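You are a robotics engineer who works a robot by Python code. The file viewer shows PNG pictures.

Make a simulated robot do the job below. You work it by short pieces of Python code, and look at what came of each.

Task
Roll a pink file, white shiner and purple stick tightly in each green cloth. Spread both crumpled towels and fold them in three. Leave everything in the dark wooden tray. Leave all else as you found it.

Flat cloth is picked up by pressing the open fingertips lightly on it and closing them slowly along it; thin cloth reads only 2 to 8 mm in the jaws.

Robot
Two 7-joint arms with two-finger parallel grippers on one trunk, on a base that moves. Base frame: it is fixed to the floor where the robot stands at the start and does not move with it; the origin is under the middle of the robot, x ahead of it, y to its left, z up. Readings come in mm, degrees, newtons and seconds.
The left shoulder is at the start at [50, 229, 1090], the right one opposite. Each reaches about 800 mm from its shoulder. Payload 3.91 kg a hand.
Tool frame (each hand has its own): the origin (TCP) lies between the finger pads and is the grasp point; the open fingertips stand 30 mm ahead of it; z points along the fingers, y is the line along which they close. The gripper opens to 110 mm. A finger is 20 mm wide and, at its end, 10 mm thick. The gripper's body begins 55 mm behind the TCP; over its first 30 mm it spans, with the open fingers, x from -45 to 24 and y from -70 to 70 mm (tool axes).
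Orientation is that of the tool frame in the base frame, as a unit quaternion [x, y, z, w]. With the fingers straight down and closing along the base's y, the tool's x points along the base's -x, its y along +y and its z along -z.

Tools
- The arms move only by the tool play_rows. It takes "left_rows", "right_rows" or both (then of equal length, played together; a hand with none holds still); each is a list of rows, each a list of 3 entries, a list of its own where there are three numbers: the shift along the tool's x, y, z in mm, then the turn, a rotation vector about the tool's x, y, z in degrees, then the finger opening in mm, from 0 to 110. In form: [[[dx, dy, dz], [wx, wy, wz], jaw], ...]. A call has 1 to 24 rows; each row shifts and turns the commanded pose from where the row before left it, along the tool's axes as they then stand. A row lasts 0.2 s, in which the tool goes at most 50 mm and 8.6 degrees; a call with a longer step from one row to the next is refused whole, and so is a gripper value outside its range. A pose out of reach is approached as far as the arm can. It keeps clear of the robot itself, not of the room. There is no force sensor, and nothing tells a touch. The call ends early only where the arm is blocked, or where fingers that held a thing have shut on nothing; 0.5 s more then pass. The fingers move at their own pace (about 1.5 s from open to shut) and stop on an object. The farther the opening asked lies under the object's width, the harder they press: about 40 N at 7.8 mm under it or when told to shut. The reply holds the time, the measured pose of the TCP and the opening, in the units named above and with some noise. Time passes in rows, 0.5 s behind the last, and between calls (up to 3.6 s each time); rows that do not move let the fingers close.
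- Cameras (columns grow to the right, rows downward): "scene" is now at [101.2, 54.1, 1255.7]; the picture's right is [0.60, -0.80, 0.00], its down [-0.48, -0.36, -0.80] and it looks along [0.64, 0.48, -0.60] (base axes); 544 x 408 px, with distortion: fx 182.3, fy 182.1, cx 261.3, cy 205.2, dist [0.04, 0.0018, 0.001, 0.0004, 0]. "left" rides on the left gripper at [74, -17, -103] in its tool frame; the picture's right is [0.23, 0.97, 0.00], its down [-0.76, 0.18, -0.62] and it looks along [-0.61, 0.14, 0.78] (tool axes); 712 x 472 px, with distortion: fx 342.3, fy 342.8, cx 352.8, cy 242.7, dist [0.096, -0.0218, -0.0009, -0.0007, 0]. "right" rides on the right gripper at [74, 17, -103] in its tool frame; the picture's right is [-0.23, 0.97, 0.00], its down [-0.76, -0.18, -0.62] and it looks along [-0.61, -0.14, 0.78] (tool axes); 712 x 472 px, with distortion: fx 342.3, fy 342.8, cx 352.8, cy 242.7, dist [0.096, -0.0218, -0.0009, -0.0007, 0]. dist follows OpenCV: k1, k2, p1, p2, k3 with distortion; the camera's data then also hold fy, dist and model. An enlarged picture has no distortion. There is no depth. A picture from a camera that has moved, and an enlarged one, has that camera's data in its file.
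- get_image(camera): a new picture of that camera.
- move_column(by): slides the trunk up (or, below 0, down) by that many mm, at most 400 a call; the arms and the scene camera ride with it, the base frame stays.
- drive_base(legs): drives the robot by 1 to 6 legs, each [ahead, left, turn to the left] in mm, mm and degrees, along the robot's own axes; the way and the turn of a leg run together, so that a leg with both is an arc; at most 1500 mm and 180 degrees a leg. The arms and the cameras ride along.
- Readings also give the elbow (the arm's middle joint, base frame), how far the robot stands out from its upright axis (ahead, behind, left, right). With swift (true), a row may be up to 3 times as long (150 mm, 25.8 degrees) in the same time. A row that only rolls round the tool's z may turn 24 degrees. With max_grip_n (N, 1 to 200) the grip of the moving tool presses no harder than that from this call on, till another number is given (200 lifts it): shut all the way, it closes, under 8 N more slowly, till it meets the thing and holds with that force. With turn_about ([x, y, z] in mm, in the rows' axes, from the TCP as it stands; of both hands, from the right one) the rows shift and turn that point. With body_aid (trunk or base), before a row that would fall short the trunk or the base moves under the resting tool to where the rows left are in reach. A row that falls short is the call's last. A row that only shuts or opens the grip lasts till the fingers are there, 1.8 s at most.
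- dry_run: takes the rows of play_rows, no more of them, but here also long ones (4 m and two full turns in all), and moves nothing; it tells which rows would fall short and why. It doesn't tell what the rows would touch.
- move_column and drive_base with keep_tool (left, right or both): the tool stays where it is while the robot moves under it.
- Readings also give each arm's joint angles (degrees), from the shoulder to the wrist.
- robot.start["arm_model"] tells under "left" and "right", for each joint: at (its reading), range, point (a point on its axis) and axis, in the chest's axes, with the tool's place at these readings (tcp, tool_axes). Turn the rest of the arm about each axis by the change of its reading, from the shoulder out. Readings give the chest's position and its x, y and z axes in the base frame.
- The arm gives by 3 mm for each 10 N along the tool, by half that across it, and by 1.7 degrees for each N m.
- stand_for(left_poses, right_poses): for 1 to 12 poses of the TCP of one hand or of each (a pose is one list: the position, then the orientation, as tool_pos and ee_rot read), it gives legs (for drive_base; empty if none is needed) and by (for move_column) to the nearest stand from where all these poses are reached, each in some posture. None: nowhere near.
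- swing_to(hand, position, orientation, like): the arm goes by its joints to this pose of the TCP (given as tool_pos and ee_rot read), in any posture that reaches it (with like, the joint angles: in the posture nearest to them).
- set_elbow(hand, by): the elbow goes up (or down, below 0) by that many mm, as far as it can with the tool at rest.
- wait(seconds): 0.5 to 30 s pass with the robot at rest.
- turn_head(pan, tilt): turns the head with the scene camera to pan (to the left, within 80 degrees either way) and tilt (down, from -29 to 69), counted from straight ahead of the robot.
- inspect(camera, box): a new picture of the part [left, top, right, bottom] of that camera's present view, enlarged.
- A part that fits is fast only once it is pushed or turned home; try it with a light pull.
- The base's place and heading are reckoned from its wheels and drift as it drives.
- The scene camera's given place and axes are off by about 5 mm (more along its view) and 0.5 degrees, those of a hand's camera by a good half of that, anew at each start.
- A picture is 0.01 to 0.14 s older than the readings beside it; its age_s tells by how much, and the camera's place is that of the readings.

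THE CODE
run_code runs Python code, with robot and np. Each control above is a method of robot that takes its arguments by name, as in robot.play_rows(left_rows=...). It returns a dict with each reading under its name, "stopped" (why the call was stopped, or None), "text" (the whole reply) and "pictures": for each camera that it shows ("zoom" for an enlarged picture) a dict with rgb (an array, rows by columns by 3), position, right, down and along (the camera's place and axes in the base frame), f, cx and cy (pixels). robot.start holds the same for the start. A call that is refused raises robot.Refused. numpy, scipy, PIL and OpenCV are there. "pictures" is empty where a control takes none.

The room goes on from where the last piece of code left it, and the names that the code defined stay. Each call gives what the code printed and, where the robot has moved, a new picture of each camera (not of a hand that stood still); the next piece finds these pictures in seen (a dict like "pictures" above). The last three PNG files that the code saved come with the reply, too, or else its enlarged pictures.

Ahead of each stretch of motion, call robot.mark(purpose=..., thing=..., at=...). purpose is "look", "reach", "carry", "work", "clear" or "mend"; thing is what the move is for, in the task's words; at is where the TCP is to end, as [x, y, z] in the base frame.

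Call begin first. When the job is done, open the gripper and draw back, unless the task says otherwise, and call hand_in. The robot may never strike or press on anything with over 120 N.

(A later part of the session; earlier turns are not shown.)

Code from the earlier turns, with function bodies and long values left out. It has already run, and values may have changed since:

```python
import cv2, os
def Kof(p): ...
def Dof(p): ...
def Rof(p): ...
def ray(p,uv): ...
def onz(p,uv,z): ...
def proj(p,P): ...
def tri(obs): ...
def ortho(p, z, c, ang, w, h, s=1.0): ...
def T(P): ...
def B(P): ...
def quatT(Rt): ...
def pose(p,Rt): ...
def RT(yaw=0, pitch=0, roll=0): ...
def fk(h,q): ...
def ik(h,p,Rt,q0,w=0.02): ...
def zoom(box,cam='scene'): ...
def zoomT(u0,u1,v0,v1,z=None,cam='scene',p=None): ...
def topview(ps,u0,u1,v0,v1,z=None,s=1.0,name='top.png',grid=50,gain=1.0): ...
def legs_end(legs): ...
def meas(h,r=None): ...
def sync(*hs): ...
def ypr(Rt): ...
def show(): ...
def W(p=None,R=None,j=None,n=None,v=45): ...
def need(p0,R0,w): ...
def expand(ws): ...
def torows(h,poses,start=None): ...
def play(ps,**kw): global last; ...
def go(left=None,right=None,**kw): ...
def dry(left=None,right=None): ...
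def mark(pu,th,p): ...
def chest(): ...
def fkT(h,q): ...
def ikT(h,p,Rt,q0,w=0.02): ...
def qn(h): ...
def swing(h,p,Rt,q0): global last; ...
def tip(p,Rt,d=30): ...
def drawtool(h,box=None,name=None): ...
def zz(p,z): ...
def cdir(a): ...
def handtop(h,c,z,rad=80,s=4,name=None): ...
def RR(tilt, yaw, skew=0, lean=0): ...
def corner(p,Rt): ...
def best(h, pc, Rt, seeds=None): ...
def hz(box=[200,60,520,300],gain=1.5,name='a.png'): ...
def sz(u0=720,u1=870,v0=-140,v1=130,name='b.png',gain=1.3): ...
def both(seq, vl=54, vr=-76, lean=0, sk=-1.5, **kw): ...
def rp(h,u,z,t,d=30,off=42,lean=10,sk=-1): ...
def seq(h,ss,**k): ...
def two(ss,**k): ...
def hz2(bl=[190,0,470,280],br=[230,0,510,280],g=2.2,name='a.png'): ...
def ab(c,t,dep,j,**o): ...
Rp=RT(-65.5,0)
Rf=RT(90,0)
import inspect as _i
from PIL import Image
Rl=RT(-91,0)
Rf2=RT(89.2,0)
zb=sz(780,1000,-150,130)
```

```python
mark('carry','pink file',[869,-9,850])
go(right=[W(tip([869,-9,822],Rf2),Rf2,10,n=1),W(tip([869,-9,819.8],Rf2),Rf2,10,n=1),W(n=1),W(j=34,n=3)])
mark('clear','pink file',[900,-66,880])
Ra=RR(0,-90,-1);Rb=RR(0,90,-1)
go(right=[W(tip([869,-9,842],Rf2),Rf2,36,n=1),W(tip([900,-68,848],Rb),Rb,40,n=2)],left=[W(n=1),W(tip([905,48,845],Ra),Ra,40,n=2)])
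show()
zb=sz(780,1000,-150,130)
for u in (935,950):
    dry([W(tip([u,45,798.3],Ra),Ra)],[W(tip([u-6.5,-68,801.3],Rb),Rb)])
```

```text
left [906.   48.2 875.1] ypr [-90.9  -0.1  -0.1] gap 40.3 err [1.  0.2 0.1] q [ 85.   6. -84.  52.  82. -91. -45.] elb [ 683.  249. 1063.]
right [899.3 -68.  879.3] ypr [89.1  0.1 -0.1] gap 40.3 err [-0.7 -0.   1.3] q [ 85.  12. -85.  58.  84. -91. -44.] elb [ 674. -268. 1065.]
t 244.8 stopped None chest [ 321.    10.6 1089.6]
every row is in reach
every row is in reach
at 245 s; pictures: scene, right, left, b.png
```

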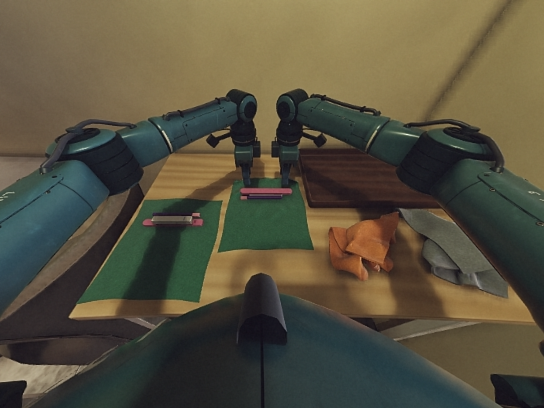

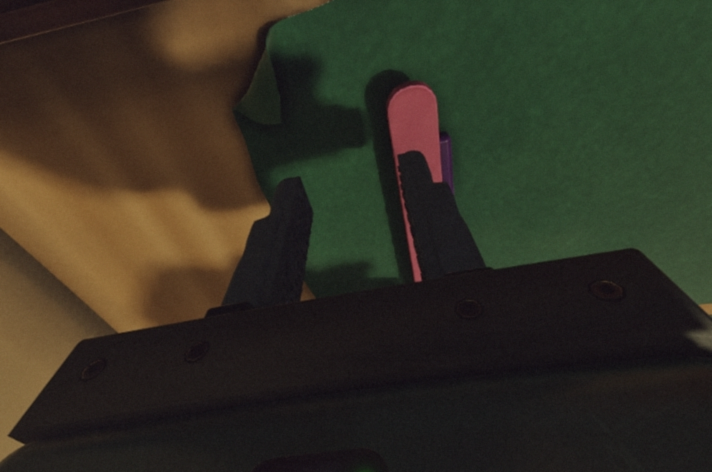

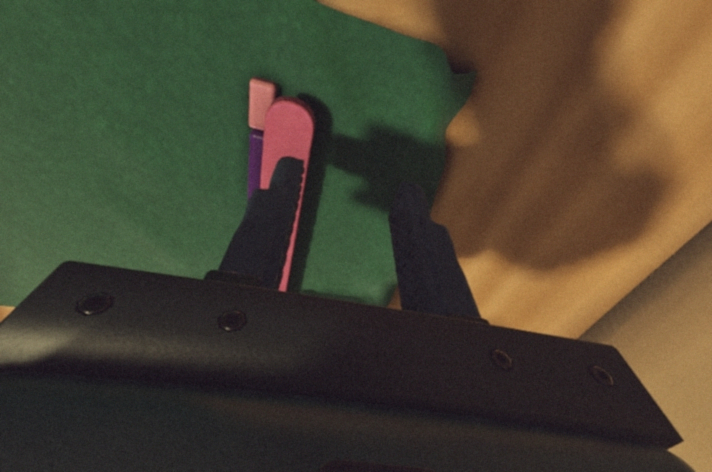

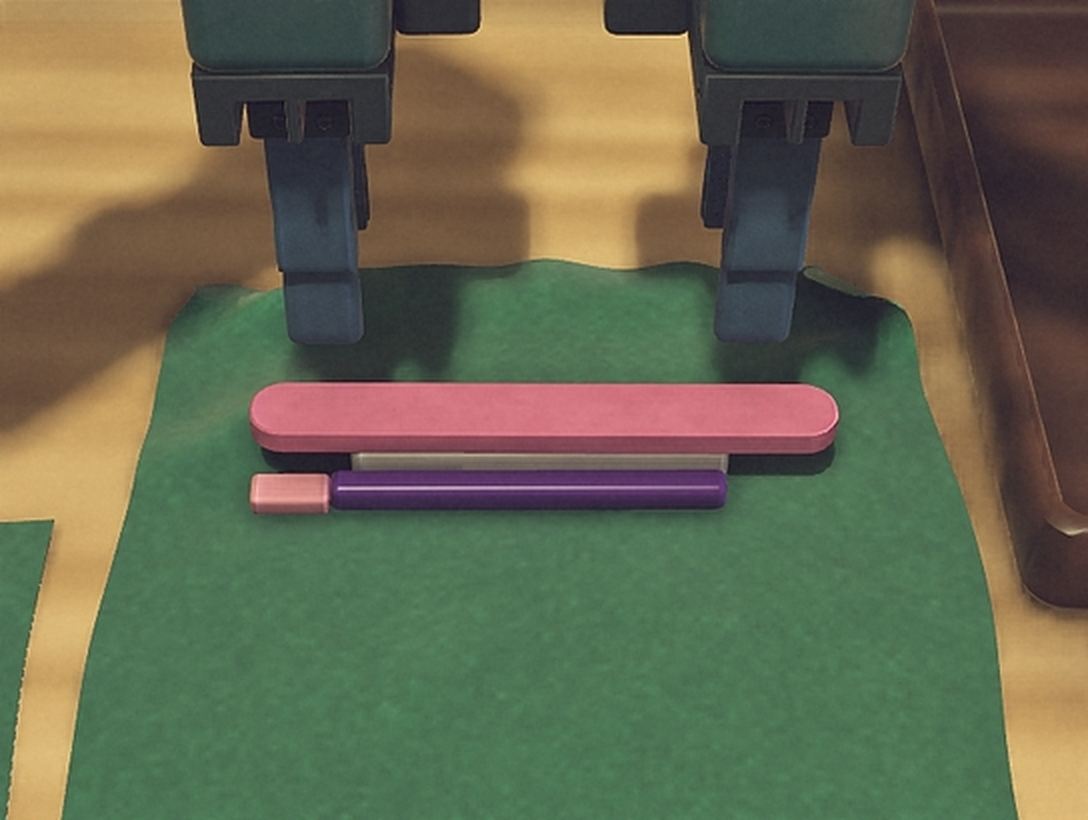

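```python
a=handtop('left',(915,60),800,rad=80,s=5)
b=handtop('right',(910,-75),803.5,rad=80,s=5)
Image.fromarray(np.clip(np.hstack([a,b])*1.4,0,255).astype('u1')).save('a.png')
topview([zb],780,1000,-150,130,z=801,s=3.5,grid=20)
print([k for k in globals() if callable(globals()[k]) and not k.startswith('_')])
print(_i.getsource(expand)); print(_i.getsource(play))
```

```text
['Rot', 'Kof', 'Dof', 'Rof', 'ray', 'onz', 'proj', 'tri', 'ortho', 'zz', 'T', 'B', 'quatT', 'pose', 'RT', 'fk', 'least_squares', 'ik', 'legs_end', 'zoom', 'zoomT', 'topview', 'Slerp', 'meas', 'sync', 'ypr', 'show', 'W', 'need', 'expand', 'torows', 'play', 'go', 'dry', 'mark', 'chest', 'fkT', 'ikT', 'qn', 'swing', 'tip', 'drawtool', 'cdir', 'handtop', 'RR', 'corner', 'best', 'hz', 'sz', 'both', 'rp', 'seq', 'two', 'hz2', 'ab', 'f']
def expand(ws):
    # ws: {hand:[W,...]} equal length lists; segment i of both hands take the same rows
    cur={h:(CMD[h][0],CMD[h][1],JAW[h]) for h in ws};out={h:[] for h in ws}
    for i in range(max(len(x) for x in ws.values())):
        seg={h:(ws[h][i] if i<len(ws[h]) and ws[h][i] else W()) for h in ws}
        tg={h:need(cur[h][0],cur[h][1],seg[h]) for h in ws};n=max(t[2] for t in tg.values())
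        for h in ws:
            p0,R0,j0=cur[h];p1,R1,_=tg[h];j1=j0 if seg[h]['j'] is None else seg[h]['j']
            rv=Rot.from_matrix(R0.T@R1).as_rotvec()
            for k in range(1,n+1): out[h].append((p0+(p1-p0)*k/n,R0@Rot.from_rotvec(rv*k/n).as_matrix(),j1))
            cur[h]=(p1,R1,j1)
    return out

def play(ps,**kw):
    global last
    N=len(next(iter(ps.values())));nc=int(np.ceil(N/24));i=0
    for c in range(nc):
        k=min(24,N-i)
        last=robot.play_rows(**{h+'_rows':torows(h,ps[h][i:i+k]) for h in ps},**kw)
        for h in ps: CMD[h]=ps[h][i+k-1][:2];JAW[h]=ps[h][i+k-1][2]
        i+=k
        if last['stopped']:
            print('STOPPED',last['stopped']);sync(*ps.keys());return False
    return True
at 245 s; pictures: a.png, top.png
```

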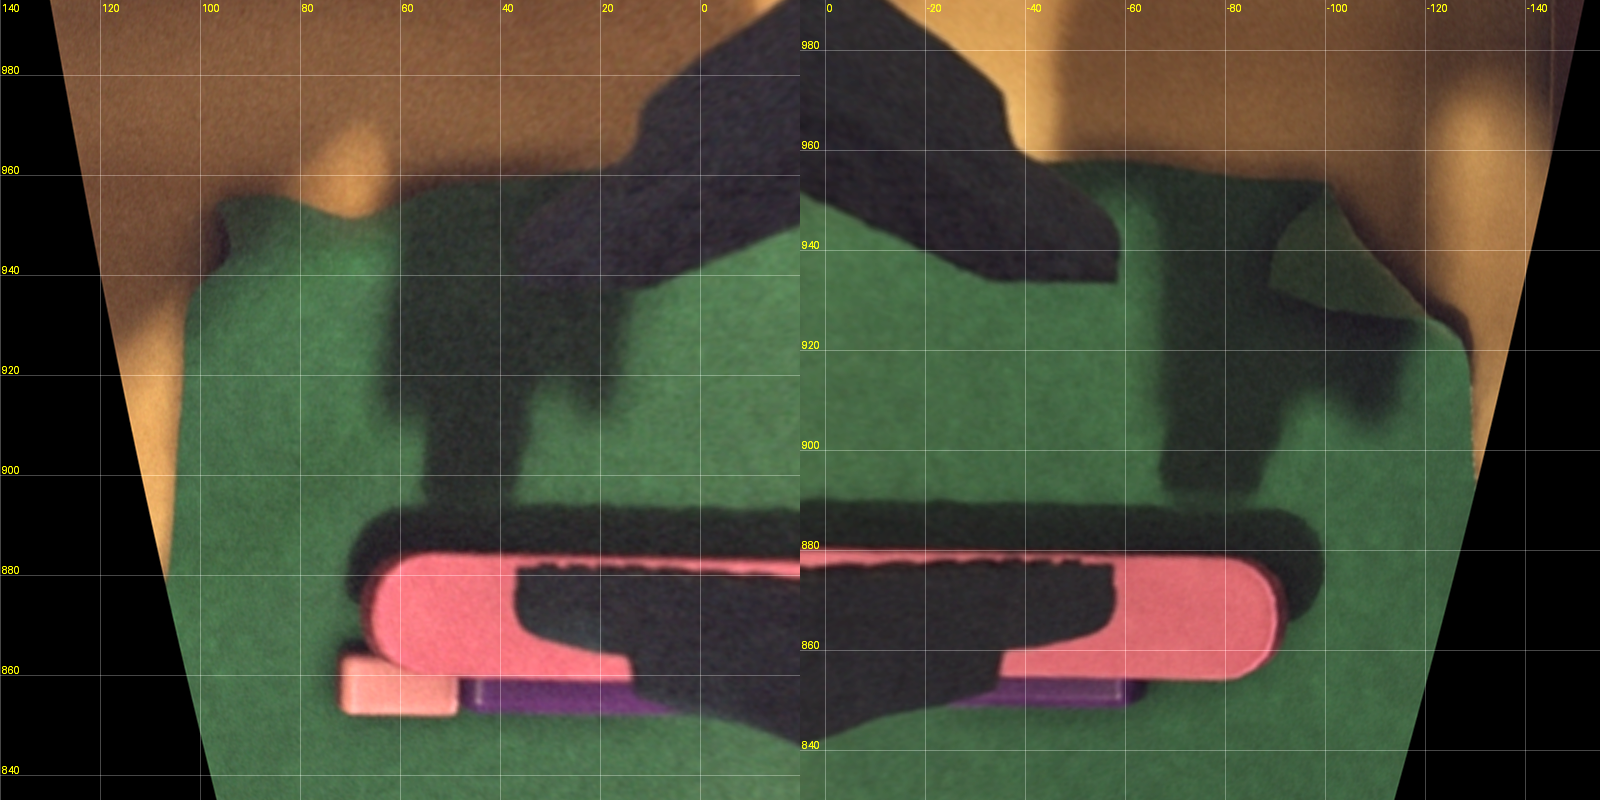

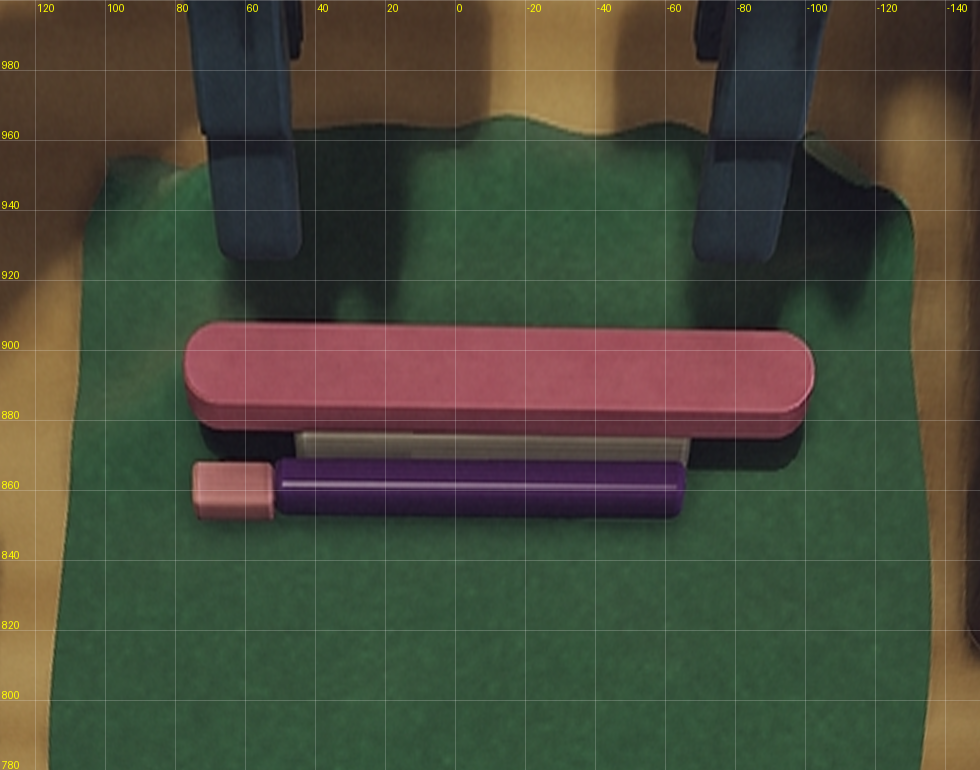

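```python
def pinchseq(edge,v,z,R,sgn,op=31,out=3.5,above=22,steps=None):
    # edge: u of the edge; sgn=+1 far edge (outer finger at +u), -1 near edge
    c0=edge+sgn*(out-op/2); inner=edge+sgn*(out-op)
    ws=[W(tip([c0,v,z+above],R),R,op,n=2),W(tip([c0,v,z+4],R),R,op,n=1),W(tip([c0,v,z],R),R,op,n=1),W(n=1)]
    js=list(np.arange(op-4.5,11,-4.5))+[0]
    for j in js:
        c=inner+sgn*(max(j,3)/2+0.04*(op-j))
        ws.append(W(tip([c,v,z],R),R,float(j),n=1 if j>0 else 2))
    ws.append(W(n=2))
    return ws
mark('reach','green cloth',[946,45,828])
l=pinchseq(959.5,45,798.2,Ra,1);r=pinchseq(957,-68,801.3,Rb,1)
go(l[:4],r[:4],max_grip_n=16)
show()
a=handtop('left',(945,45),800,rad=50,s=7)
b=handtop('right',(943,-68),803.5,rad=50,s=7)
Image.fromarray(np.clip(np.hstack([a,b])*1.8,0,255).astype('u1')).save('a.png')
```

```text
left [948.5  45.8 830.4] ypr [-90.9  -0.3  -0. ] gap 32.2 err [1.  0.8 2.2] q [ 82. -12. -83.  11.  80. -84. -67.] elb [ 669.  149. 1053.]
right [945.1 -67.4 833.1] ypr [89.2 -0.   0. ] gap 32.2 err [0.1 0.6 1.8] q [ 82.  -1. -85.  29.  81. -86. -60.] elb [ 676. -198. 1048.]
t 245.9 stopped None chest [ 320.6   10.3 1089.8]
at 246 s; pictures: scene, right, left, a.png
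```

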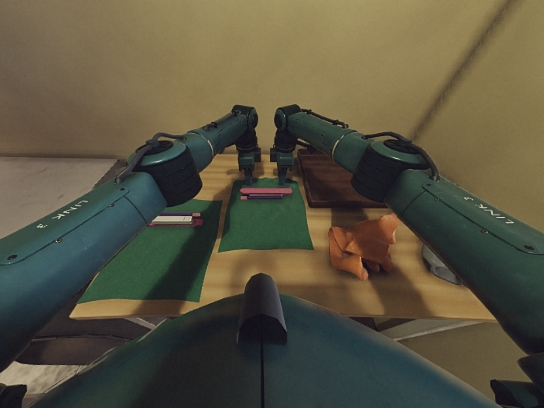

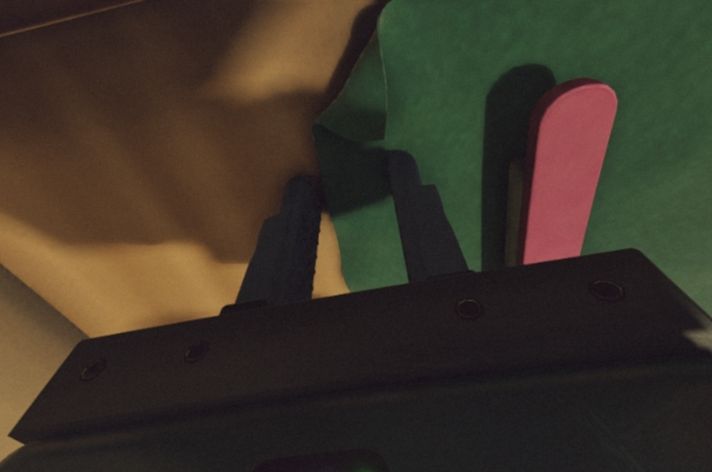

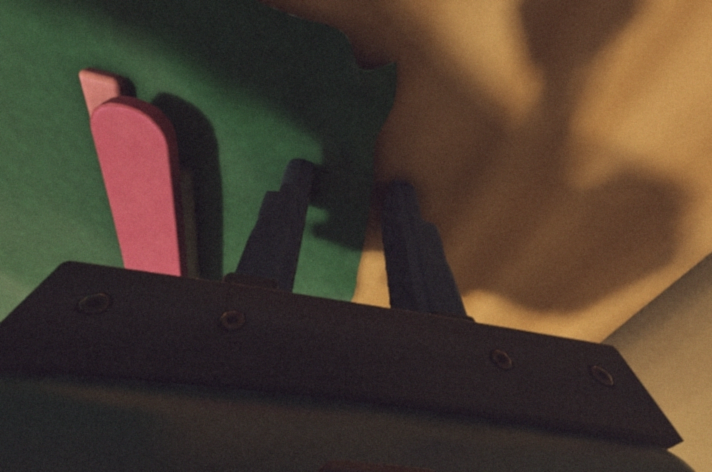

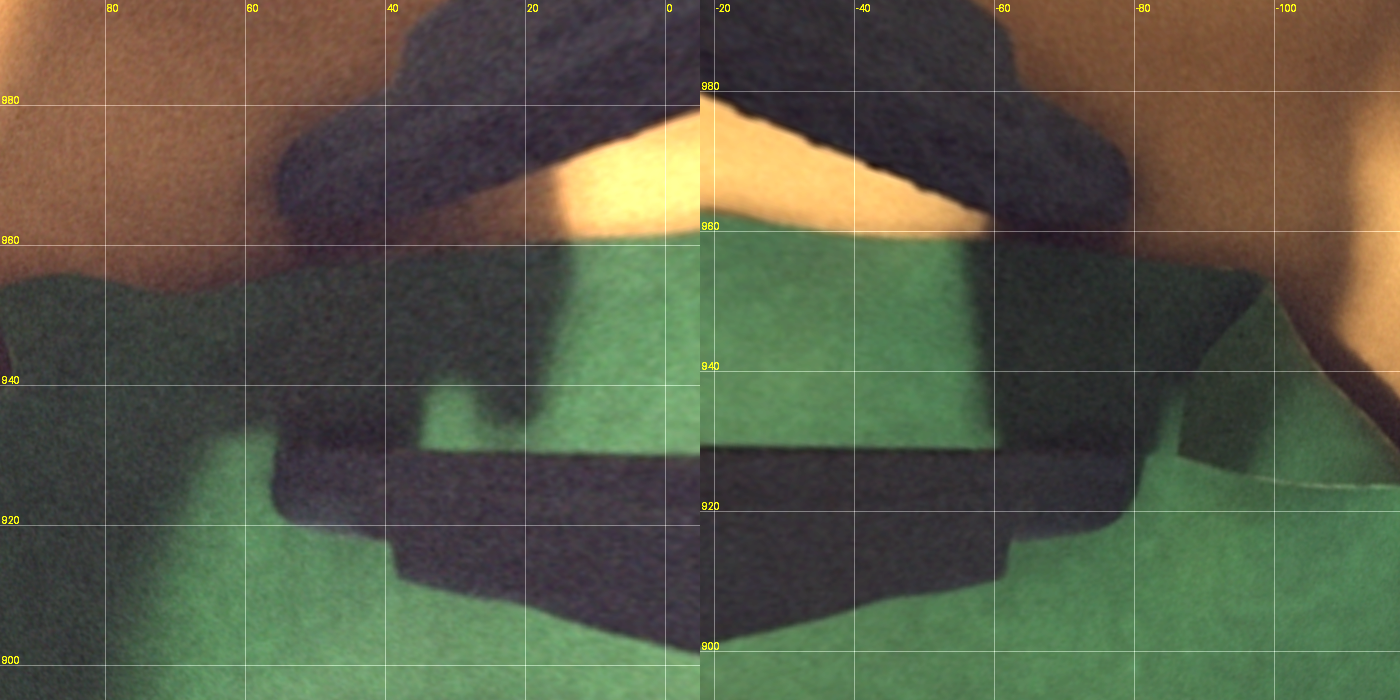

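```python
mark('work','green cloth',[932,45,828])
go(l[4:],r[4:],max_grip_n=16)
show()
hz2([230,60,470,300],[230,60,470,300],2.0)
zb=sz(780,1000,-150,130)
```

```text
left [935.5  45.1 830. ] ypr [-91.1   0.1   0.1] gap 1.8 err [0.8 0.1 1.8] q [ 81.  -3. -84.  31.  80. -86. -56.] elb [ 678.  199. 1044.]
right [931.4 -67.  832.9] ypr [89.2 -0.1 -0.1] gap 2.1 err [-0.8  1.   1.6] q [ 81.   4. -85.  40.  81. -86. -54.] elb [ 676. -223. 1045.]
t 247.8 stopped None chest [ 320.7   10.4 1089.6]
at 248 s; pictures: scene, right, left, a.png, b.png
```

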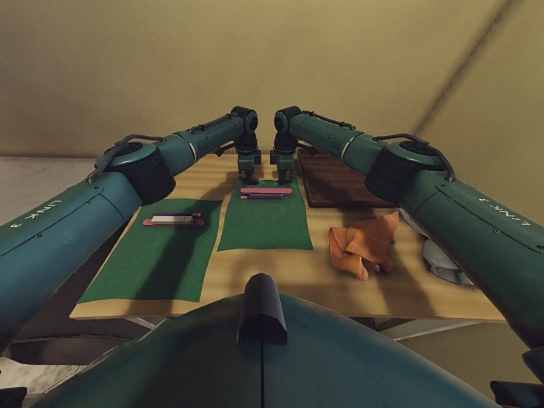

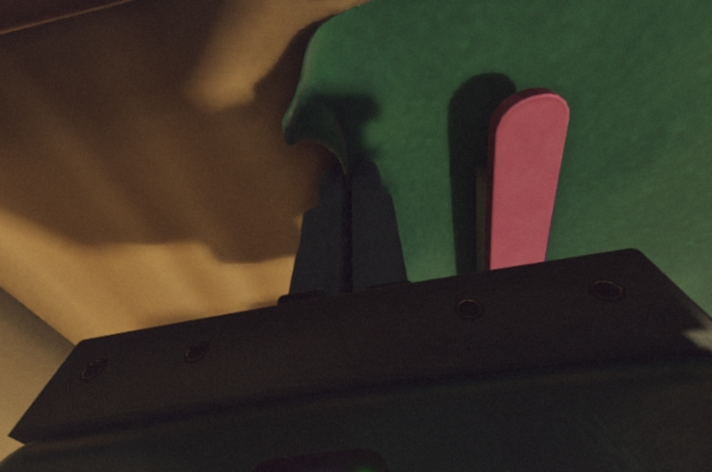

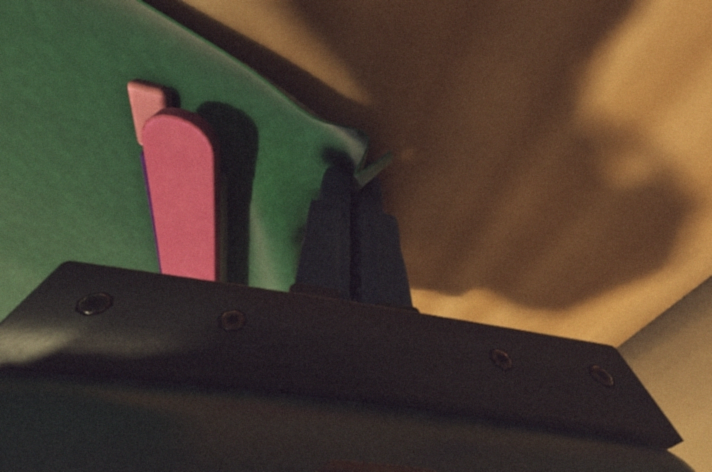

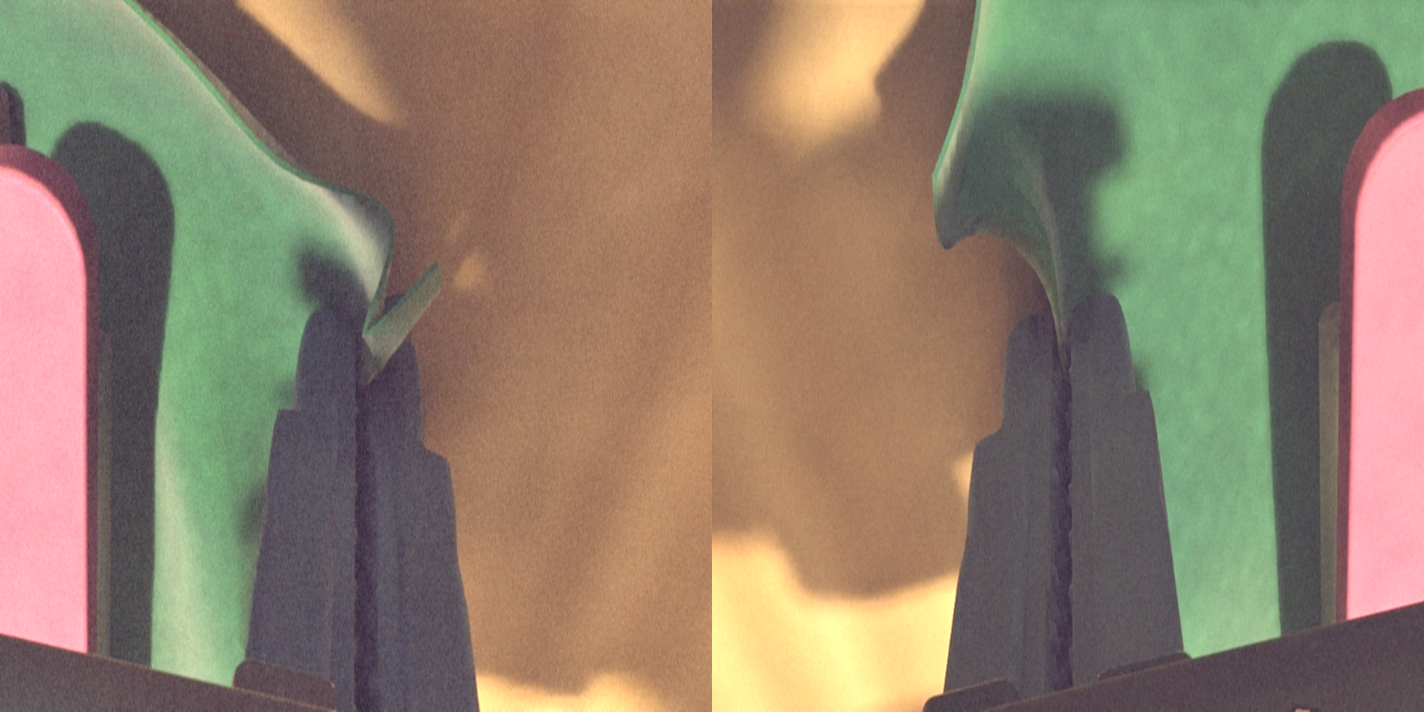

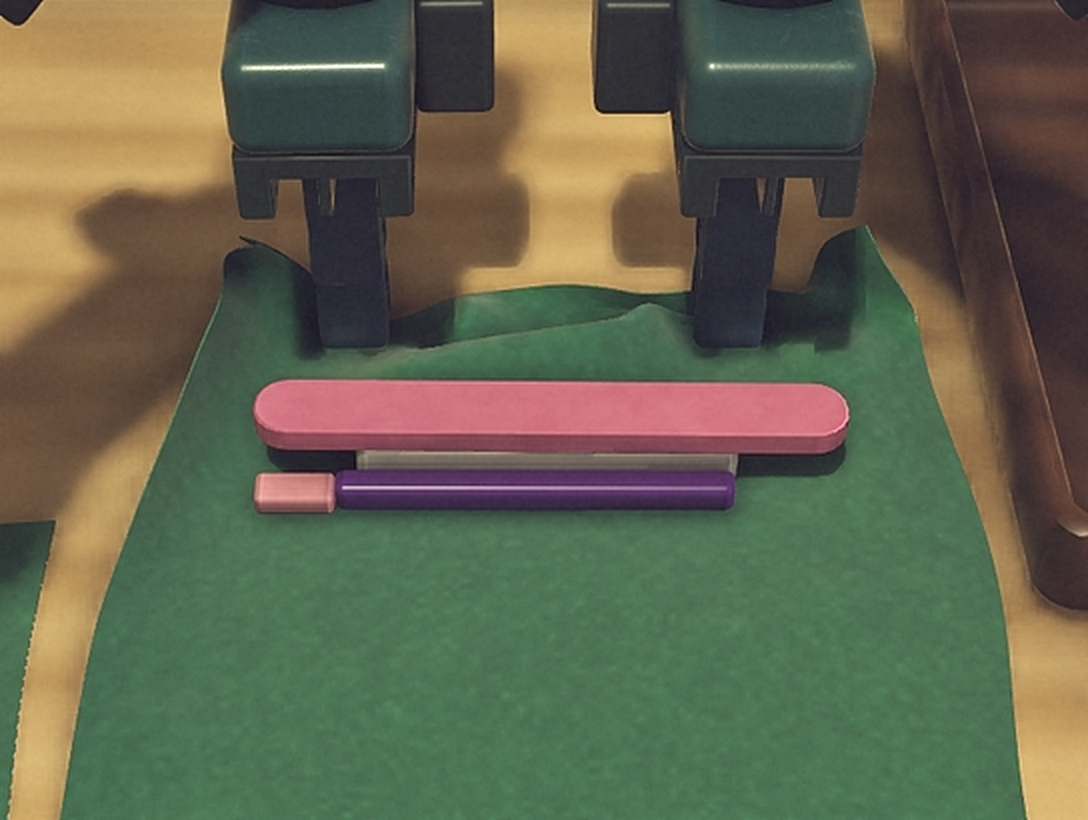

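```python
DR=np.array([-3.0,0,3.3])
mark('work','green cloth',[840,45,850])
both([(932,812,3,0,dict(n=1)),(926,823,8,0,dict(n=1)),(917,834,15,0,dict(n=1)),(903,843,23,0,dict(n=1)),(888,847,31,0,dict(n=1)),(876,845,39,0,dict(n=1)),(868,841,45,0,dict(n=1)),(863,836,50,0,dict(n=1))],vl=45,vr=-68,sk=-1)
show()
hz2([200,0,500,300],[200,0,500,300],2.0)
zb=sz(780,1000,-150,130)
```

```text
left [841.2  45.7 856. ] ypr [-91.3   0.4  50.3] gap 2.1 err [1.2 0.3 0.7] q [  82.   24. -102.  108.   26.  -79.    7.] elb [ 663.  342. 1043.]
right [836.3 -67.2 859.5] ypr [ 89.3   0.2 -50.2] gap 2.3 err [-0.7  0.4  0.9] q [  81.   29. -100.  112.   25.  -79.    5.] elb [ 643. -357. 1041.]
t 249.8 stopped None chest [ 321.    10.4 1090.1]
at 250 s; pictures: scene, right, left, a.png, b.png
```

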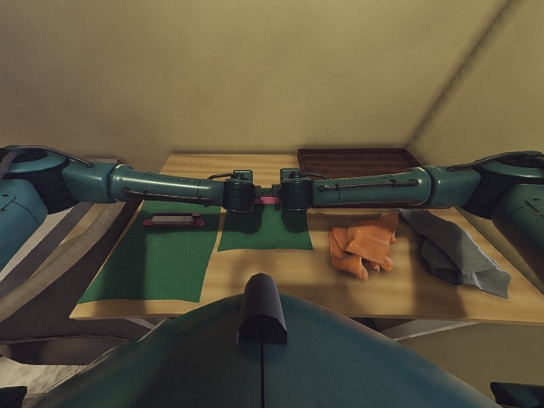

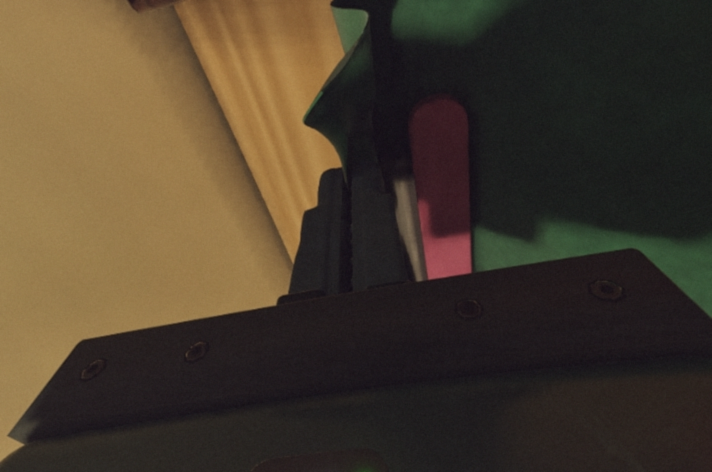

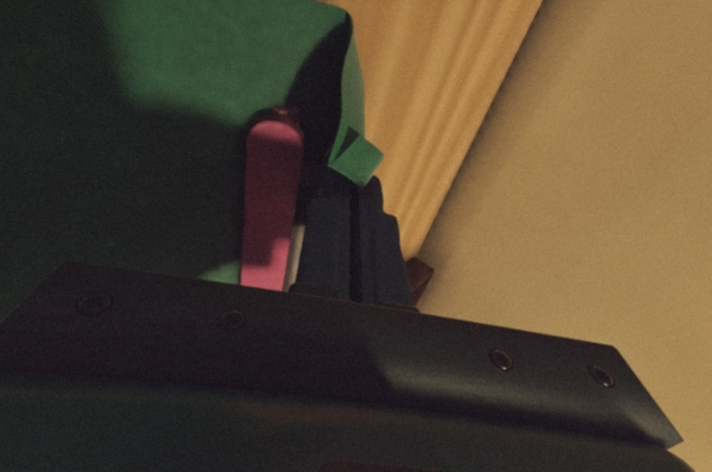

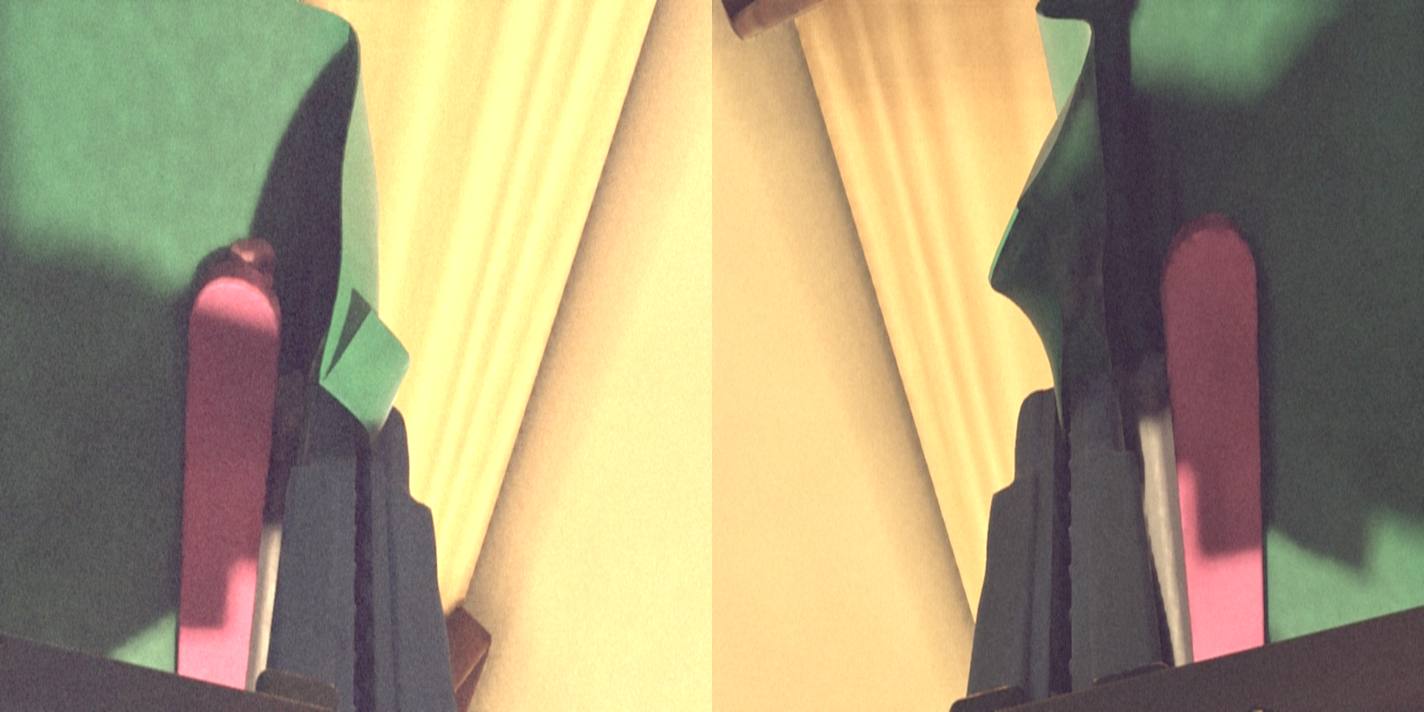

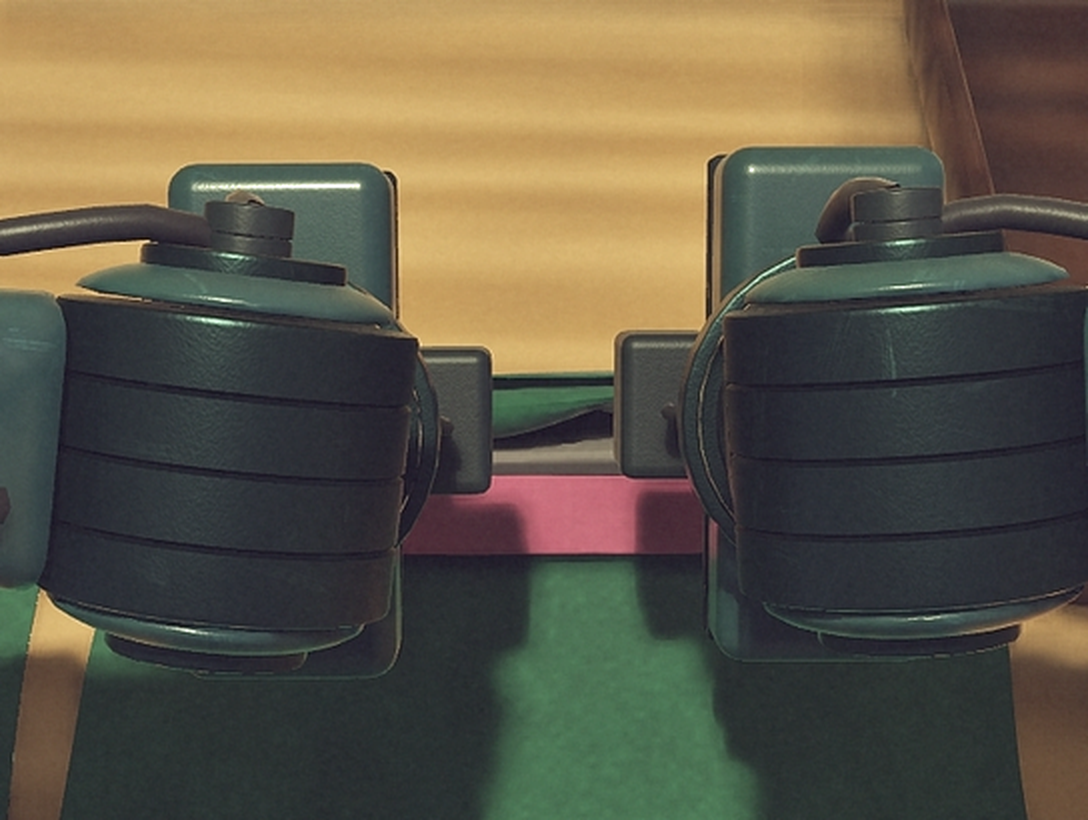

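```python
def zpx(p,xy,W_=1088,H_=820): 
    h,w=p['rgb'].shape[:2];return (xy[0]*w/W_,xy[1]*h/H_)
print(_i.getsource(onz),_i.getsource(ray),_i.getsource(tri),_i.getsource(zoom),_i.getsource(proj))
for y in (555,475,462,440,400,375):
    print(y,[T(onz(zb,zpx(zb,(550,y)),z)).round(1) for z in (801,815,830)])
zl=zoom([210,60,370,300],'left');zr=zoom([350,50,510,290],'right')
Image.fromarray((255*np.clip(np.hstack([cv2.resize(zl['rgb'],(640,960)),cv2.resize(zr['rgb'],(640,960))])/255*3,0,1)**0.7).astype('u1')).save('a.png')
```

```text
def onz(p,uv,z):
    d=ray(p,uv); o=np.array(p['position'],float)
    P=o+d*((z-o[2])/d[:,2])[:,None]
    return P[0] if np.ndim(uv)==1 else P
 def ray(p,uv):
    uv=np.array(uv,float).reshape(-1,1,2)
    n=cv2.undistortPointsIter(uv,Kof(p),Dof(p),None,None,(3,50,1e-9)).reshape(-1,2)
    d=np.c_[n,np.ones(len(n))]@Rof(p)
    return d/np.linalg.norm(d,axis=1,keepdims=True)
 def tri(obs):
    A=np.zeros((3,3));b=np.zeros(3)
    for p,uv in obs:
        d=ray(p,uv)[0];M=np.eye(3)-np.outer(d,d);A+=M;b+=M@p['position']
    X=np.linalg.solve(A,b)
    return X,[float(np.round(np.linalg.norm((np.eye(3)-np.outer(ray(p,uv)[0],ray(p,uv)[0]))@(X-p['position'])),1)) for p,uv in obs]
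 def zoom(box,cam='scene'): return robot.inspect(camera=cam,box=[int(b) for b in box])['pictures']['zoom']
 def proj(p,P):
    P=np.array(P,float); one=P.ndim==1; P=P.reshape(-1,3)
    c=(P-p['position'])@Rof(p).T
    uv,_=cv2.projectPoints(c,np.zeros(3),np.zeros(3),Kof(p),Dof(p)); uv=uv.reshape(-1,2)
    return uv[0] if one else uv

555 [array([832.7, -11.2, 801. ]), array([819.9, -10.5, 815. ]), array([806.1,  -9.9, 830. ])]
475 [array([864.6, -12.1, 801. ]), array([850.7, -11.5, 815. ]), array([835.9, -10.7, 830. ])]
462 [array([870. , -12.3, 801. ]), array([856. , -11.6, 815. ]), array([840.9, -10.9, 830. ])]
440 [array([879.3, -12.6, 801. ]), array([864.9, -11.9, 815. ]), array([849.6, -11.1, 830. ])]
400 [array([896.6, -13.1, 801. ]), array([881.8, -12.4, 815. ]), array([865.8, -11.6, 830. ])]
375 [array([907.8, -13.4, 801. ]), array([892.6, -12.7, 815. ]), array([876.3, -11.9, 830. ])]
at 250 s; pictures: a.png
```

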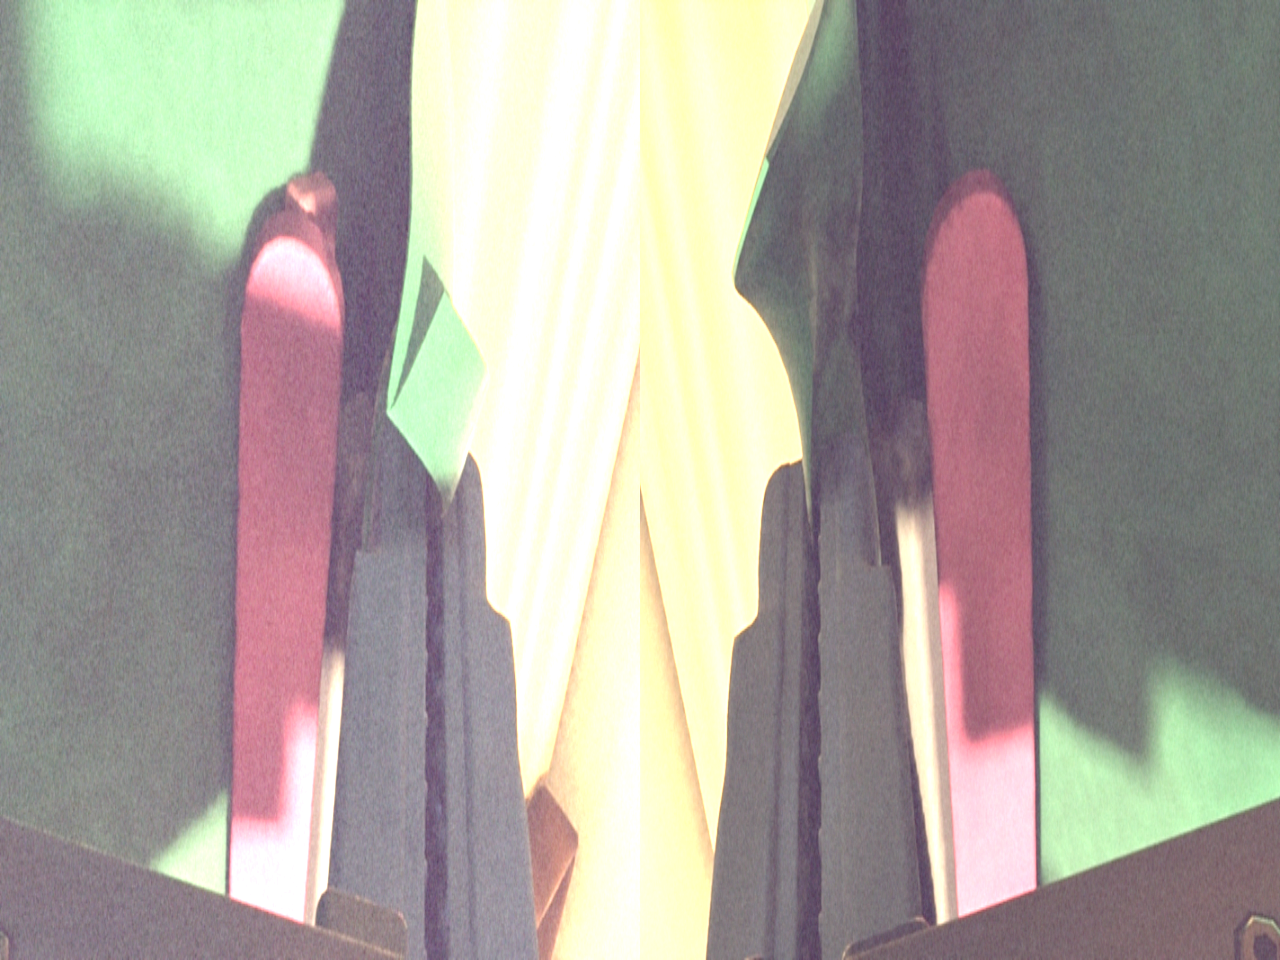

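```python
mark('work','green cloth',[822,45,845])
both([(855,831,50,0,dict(n=1)),(846,826,50,0,dict(n=1)),(840,822,50,0,dict(n=1))],vl=45,vr=-68,sk=-1)
show()
hz2([200,0,500,300],[200,0,500,300],2.5)
zb=sz(780,1000,-150,130)
```

```text
left [817.6  45.4 841.5] ypr [-90.8  -0.1  50.2] gap 2.1 err [0.6 0.  0.2] q [  80.   23. -103.  112.   24.  -83.   10.] elb [ 662.  340. 1032.]
right [813.3 -67.1 845.3] ypr [ 89.1   0.2 -50.1] gap 2.3 err [-0.7  0.5  0.7] q [  78.   30. -102.  116.   22.  -82.    8.] elb [ 640. -359. 1030.]
t 251.2 stopped None chest [ 321.1   10.3 1090.1]
at 251 s; pictures: scene, right, left, a.png, b.png
```

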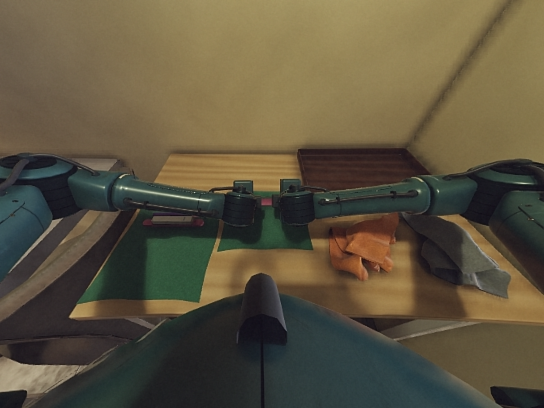

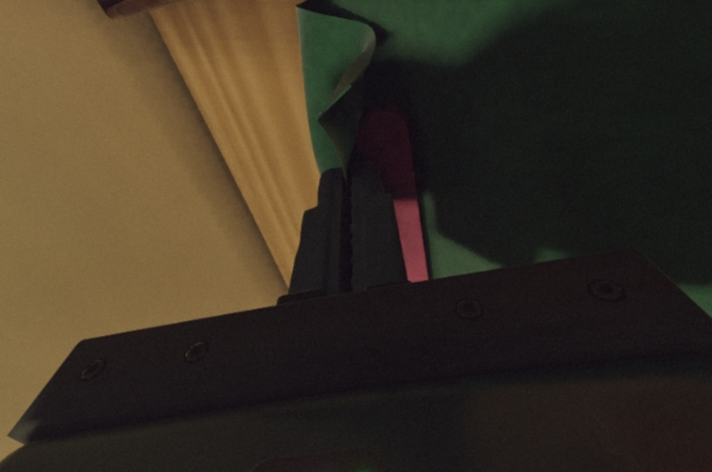

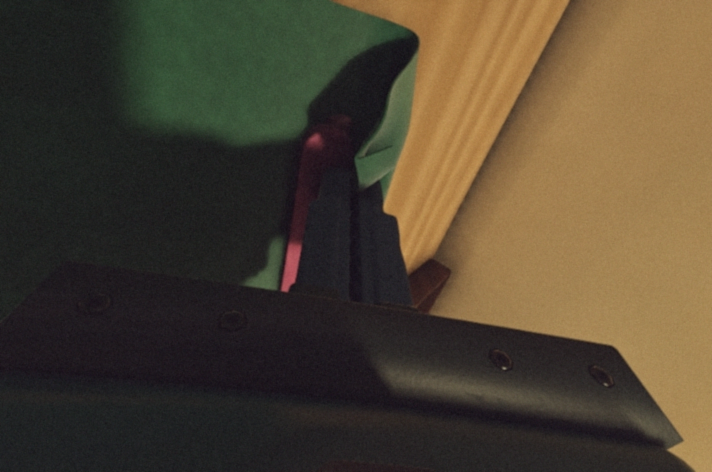

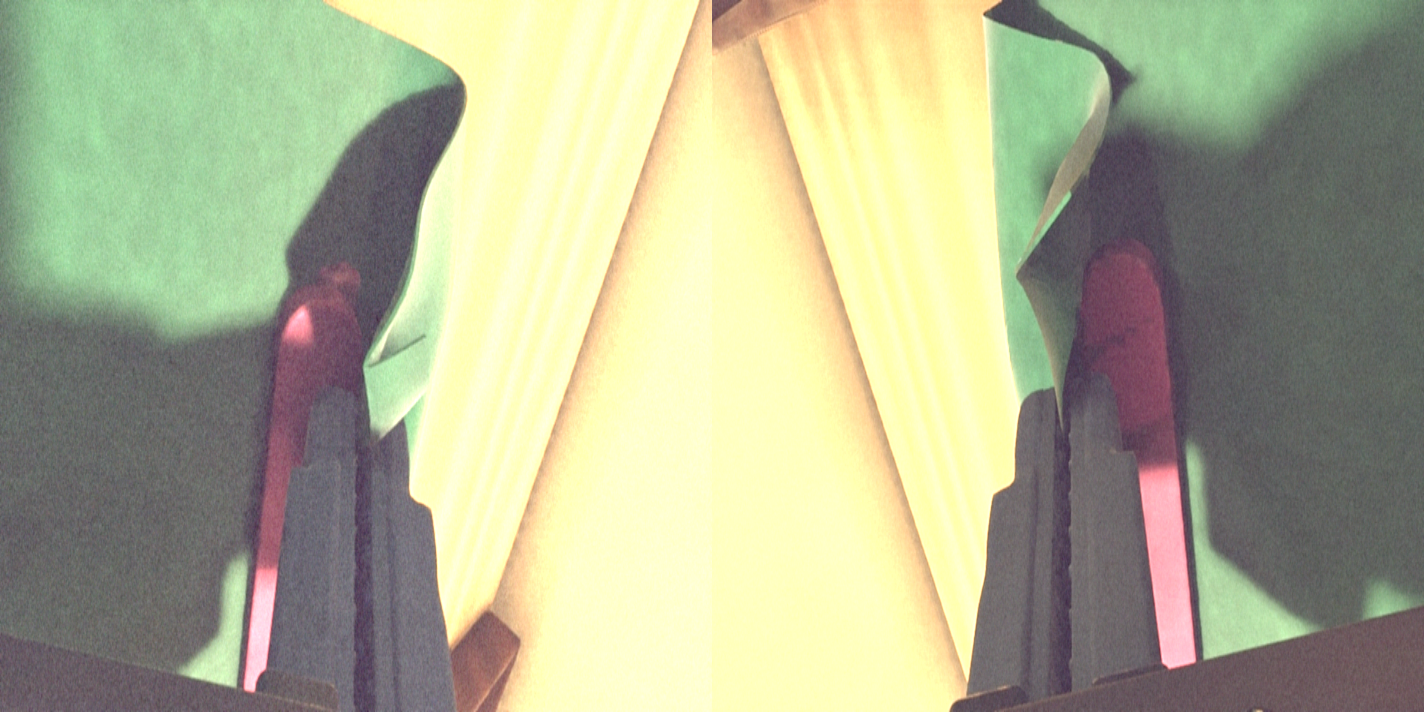

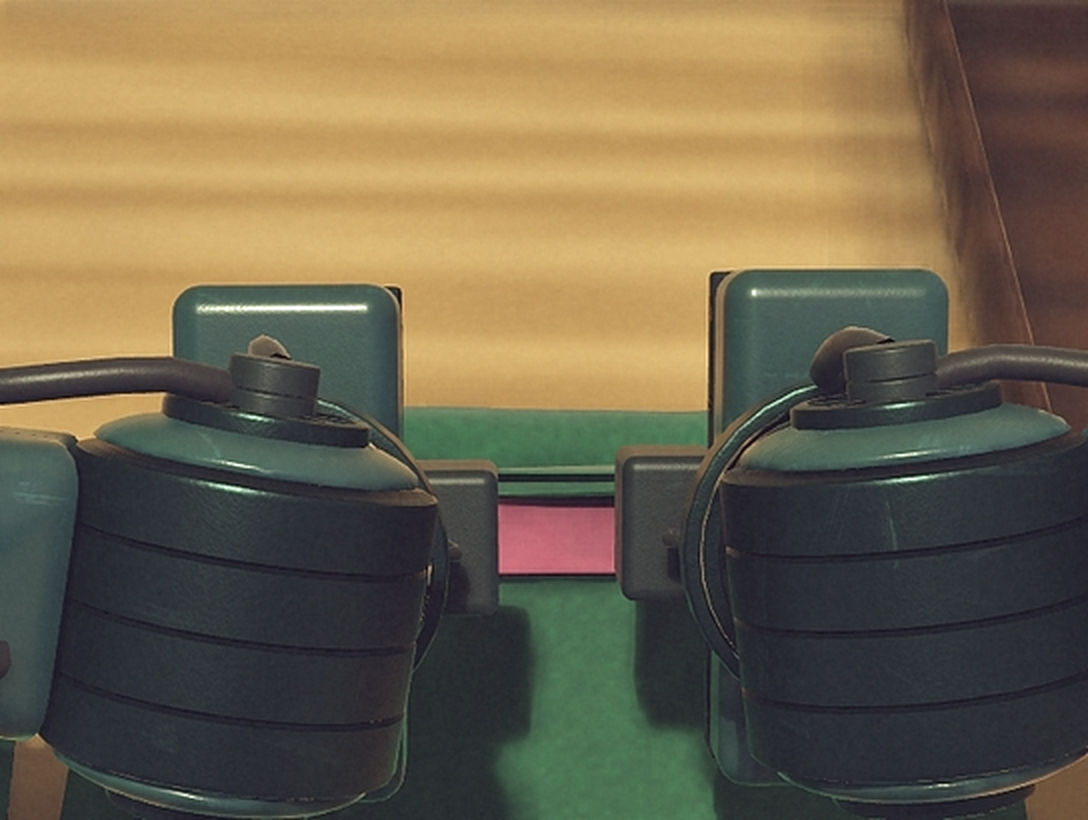

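```python
mark('clear','green cloth',[690,58,865])
both([(839,822,50,9,dict(n=2)),(828,817,50,9,dict(n=1)),(816,815,48,9,dict(n=1)),(800,818,44,14,dict(n=1))],vl=45,vr=-68,sk=-1)
both([(750,835,24,31,dict(n=3)),(690,835,0,31,dict(n=3))],vl=58,vr=-76,sk=-1)
show()
zb=sz(640,900,-160,140)
topview([zb],640,920,-150,130,z=801,s=3.5,grid=20)
a=handtop('left',(690,70),800,rad=70,s=5)
b=handtop('right',(687,-85),803.5,rad=70,s=5)
Image.fromarray(np.clip(np.hstack([a,b])*1.4,0,255).astype('u1')).save('a.png')
```

```text
left [690.8  58.2 865.2] ypr [-90.9   0.1  -0.1] gap 31.2 err [0.8 0.2 0.2] q [ 80.  27. -87. 114.  82. -92.  -4.] elb [ 657.  357. 1045.]
right [686.3 -75.6 869.4] ypr [88.9 -0.1 -0.1] gap 30.7 err [-0.7  0.4  1.1] q [ 81.  32. -86. 118.  82. -93.  -5.] elb [ 636. -372. 1047.]
t 255.0 stopped None chest [ 321.    10.4 1090.5]
at 255 s; pictures: scene, right, left, b.png, top.png, a.png
```

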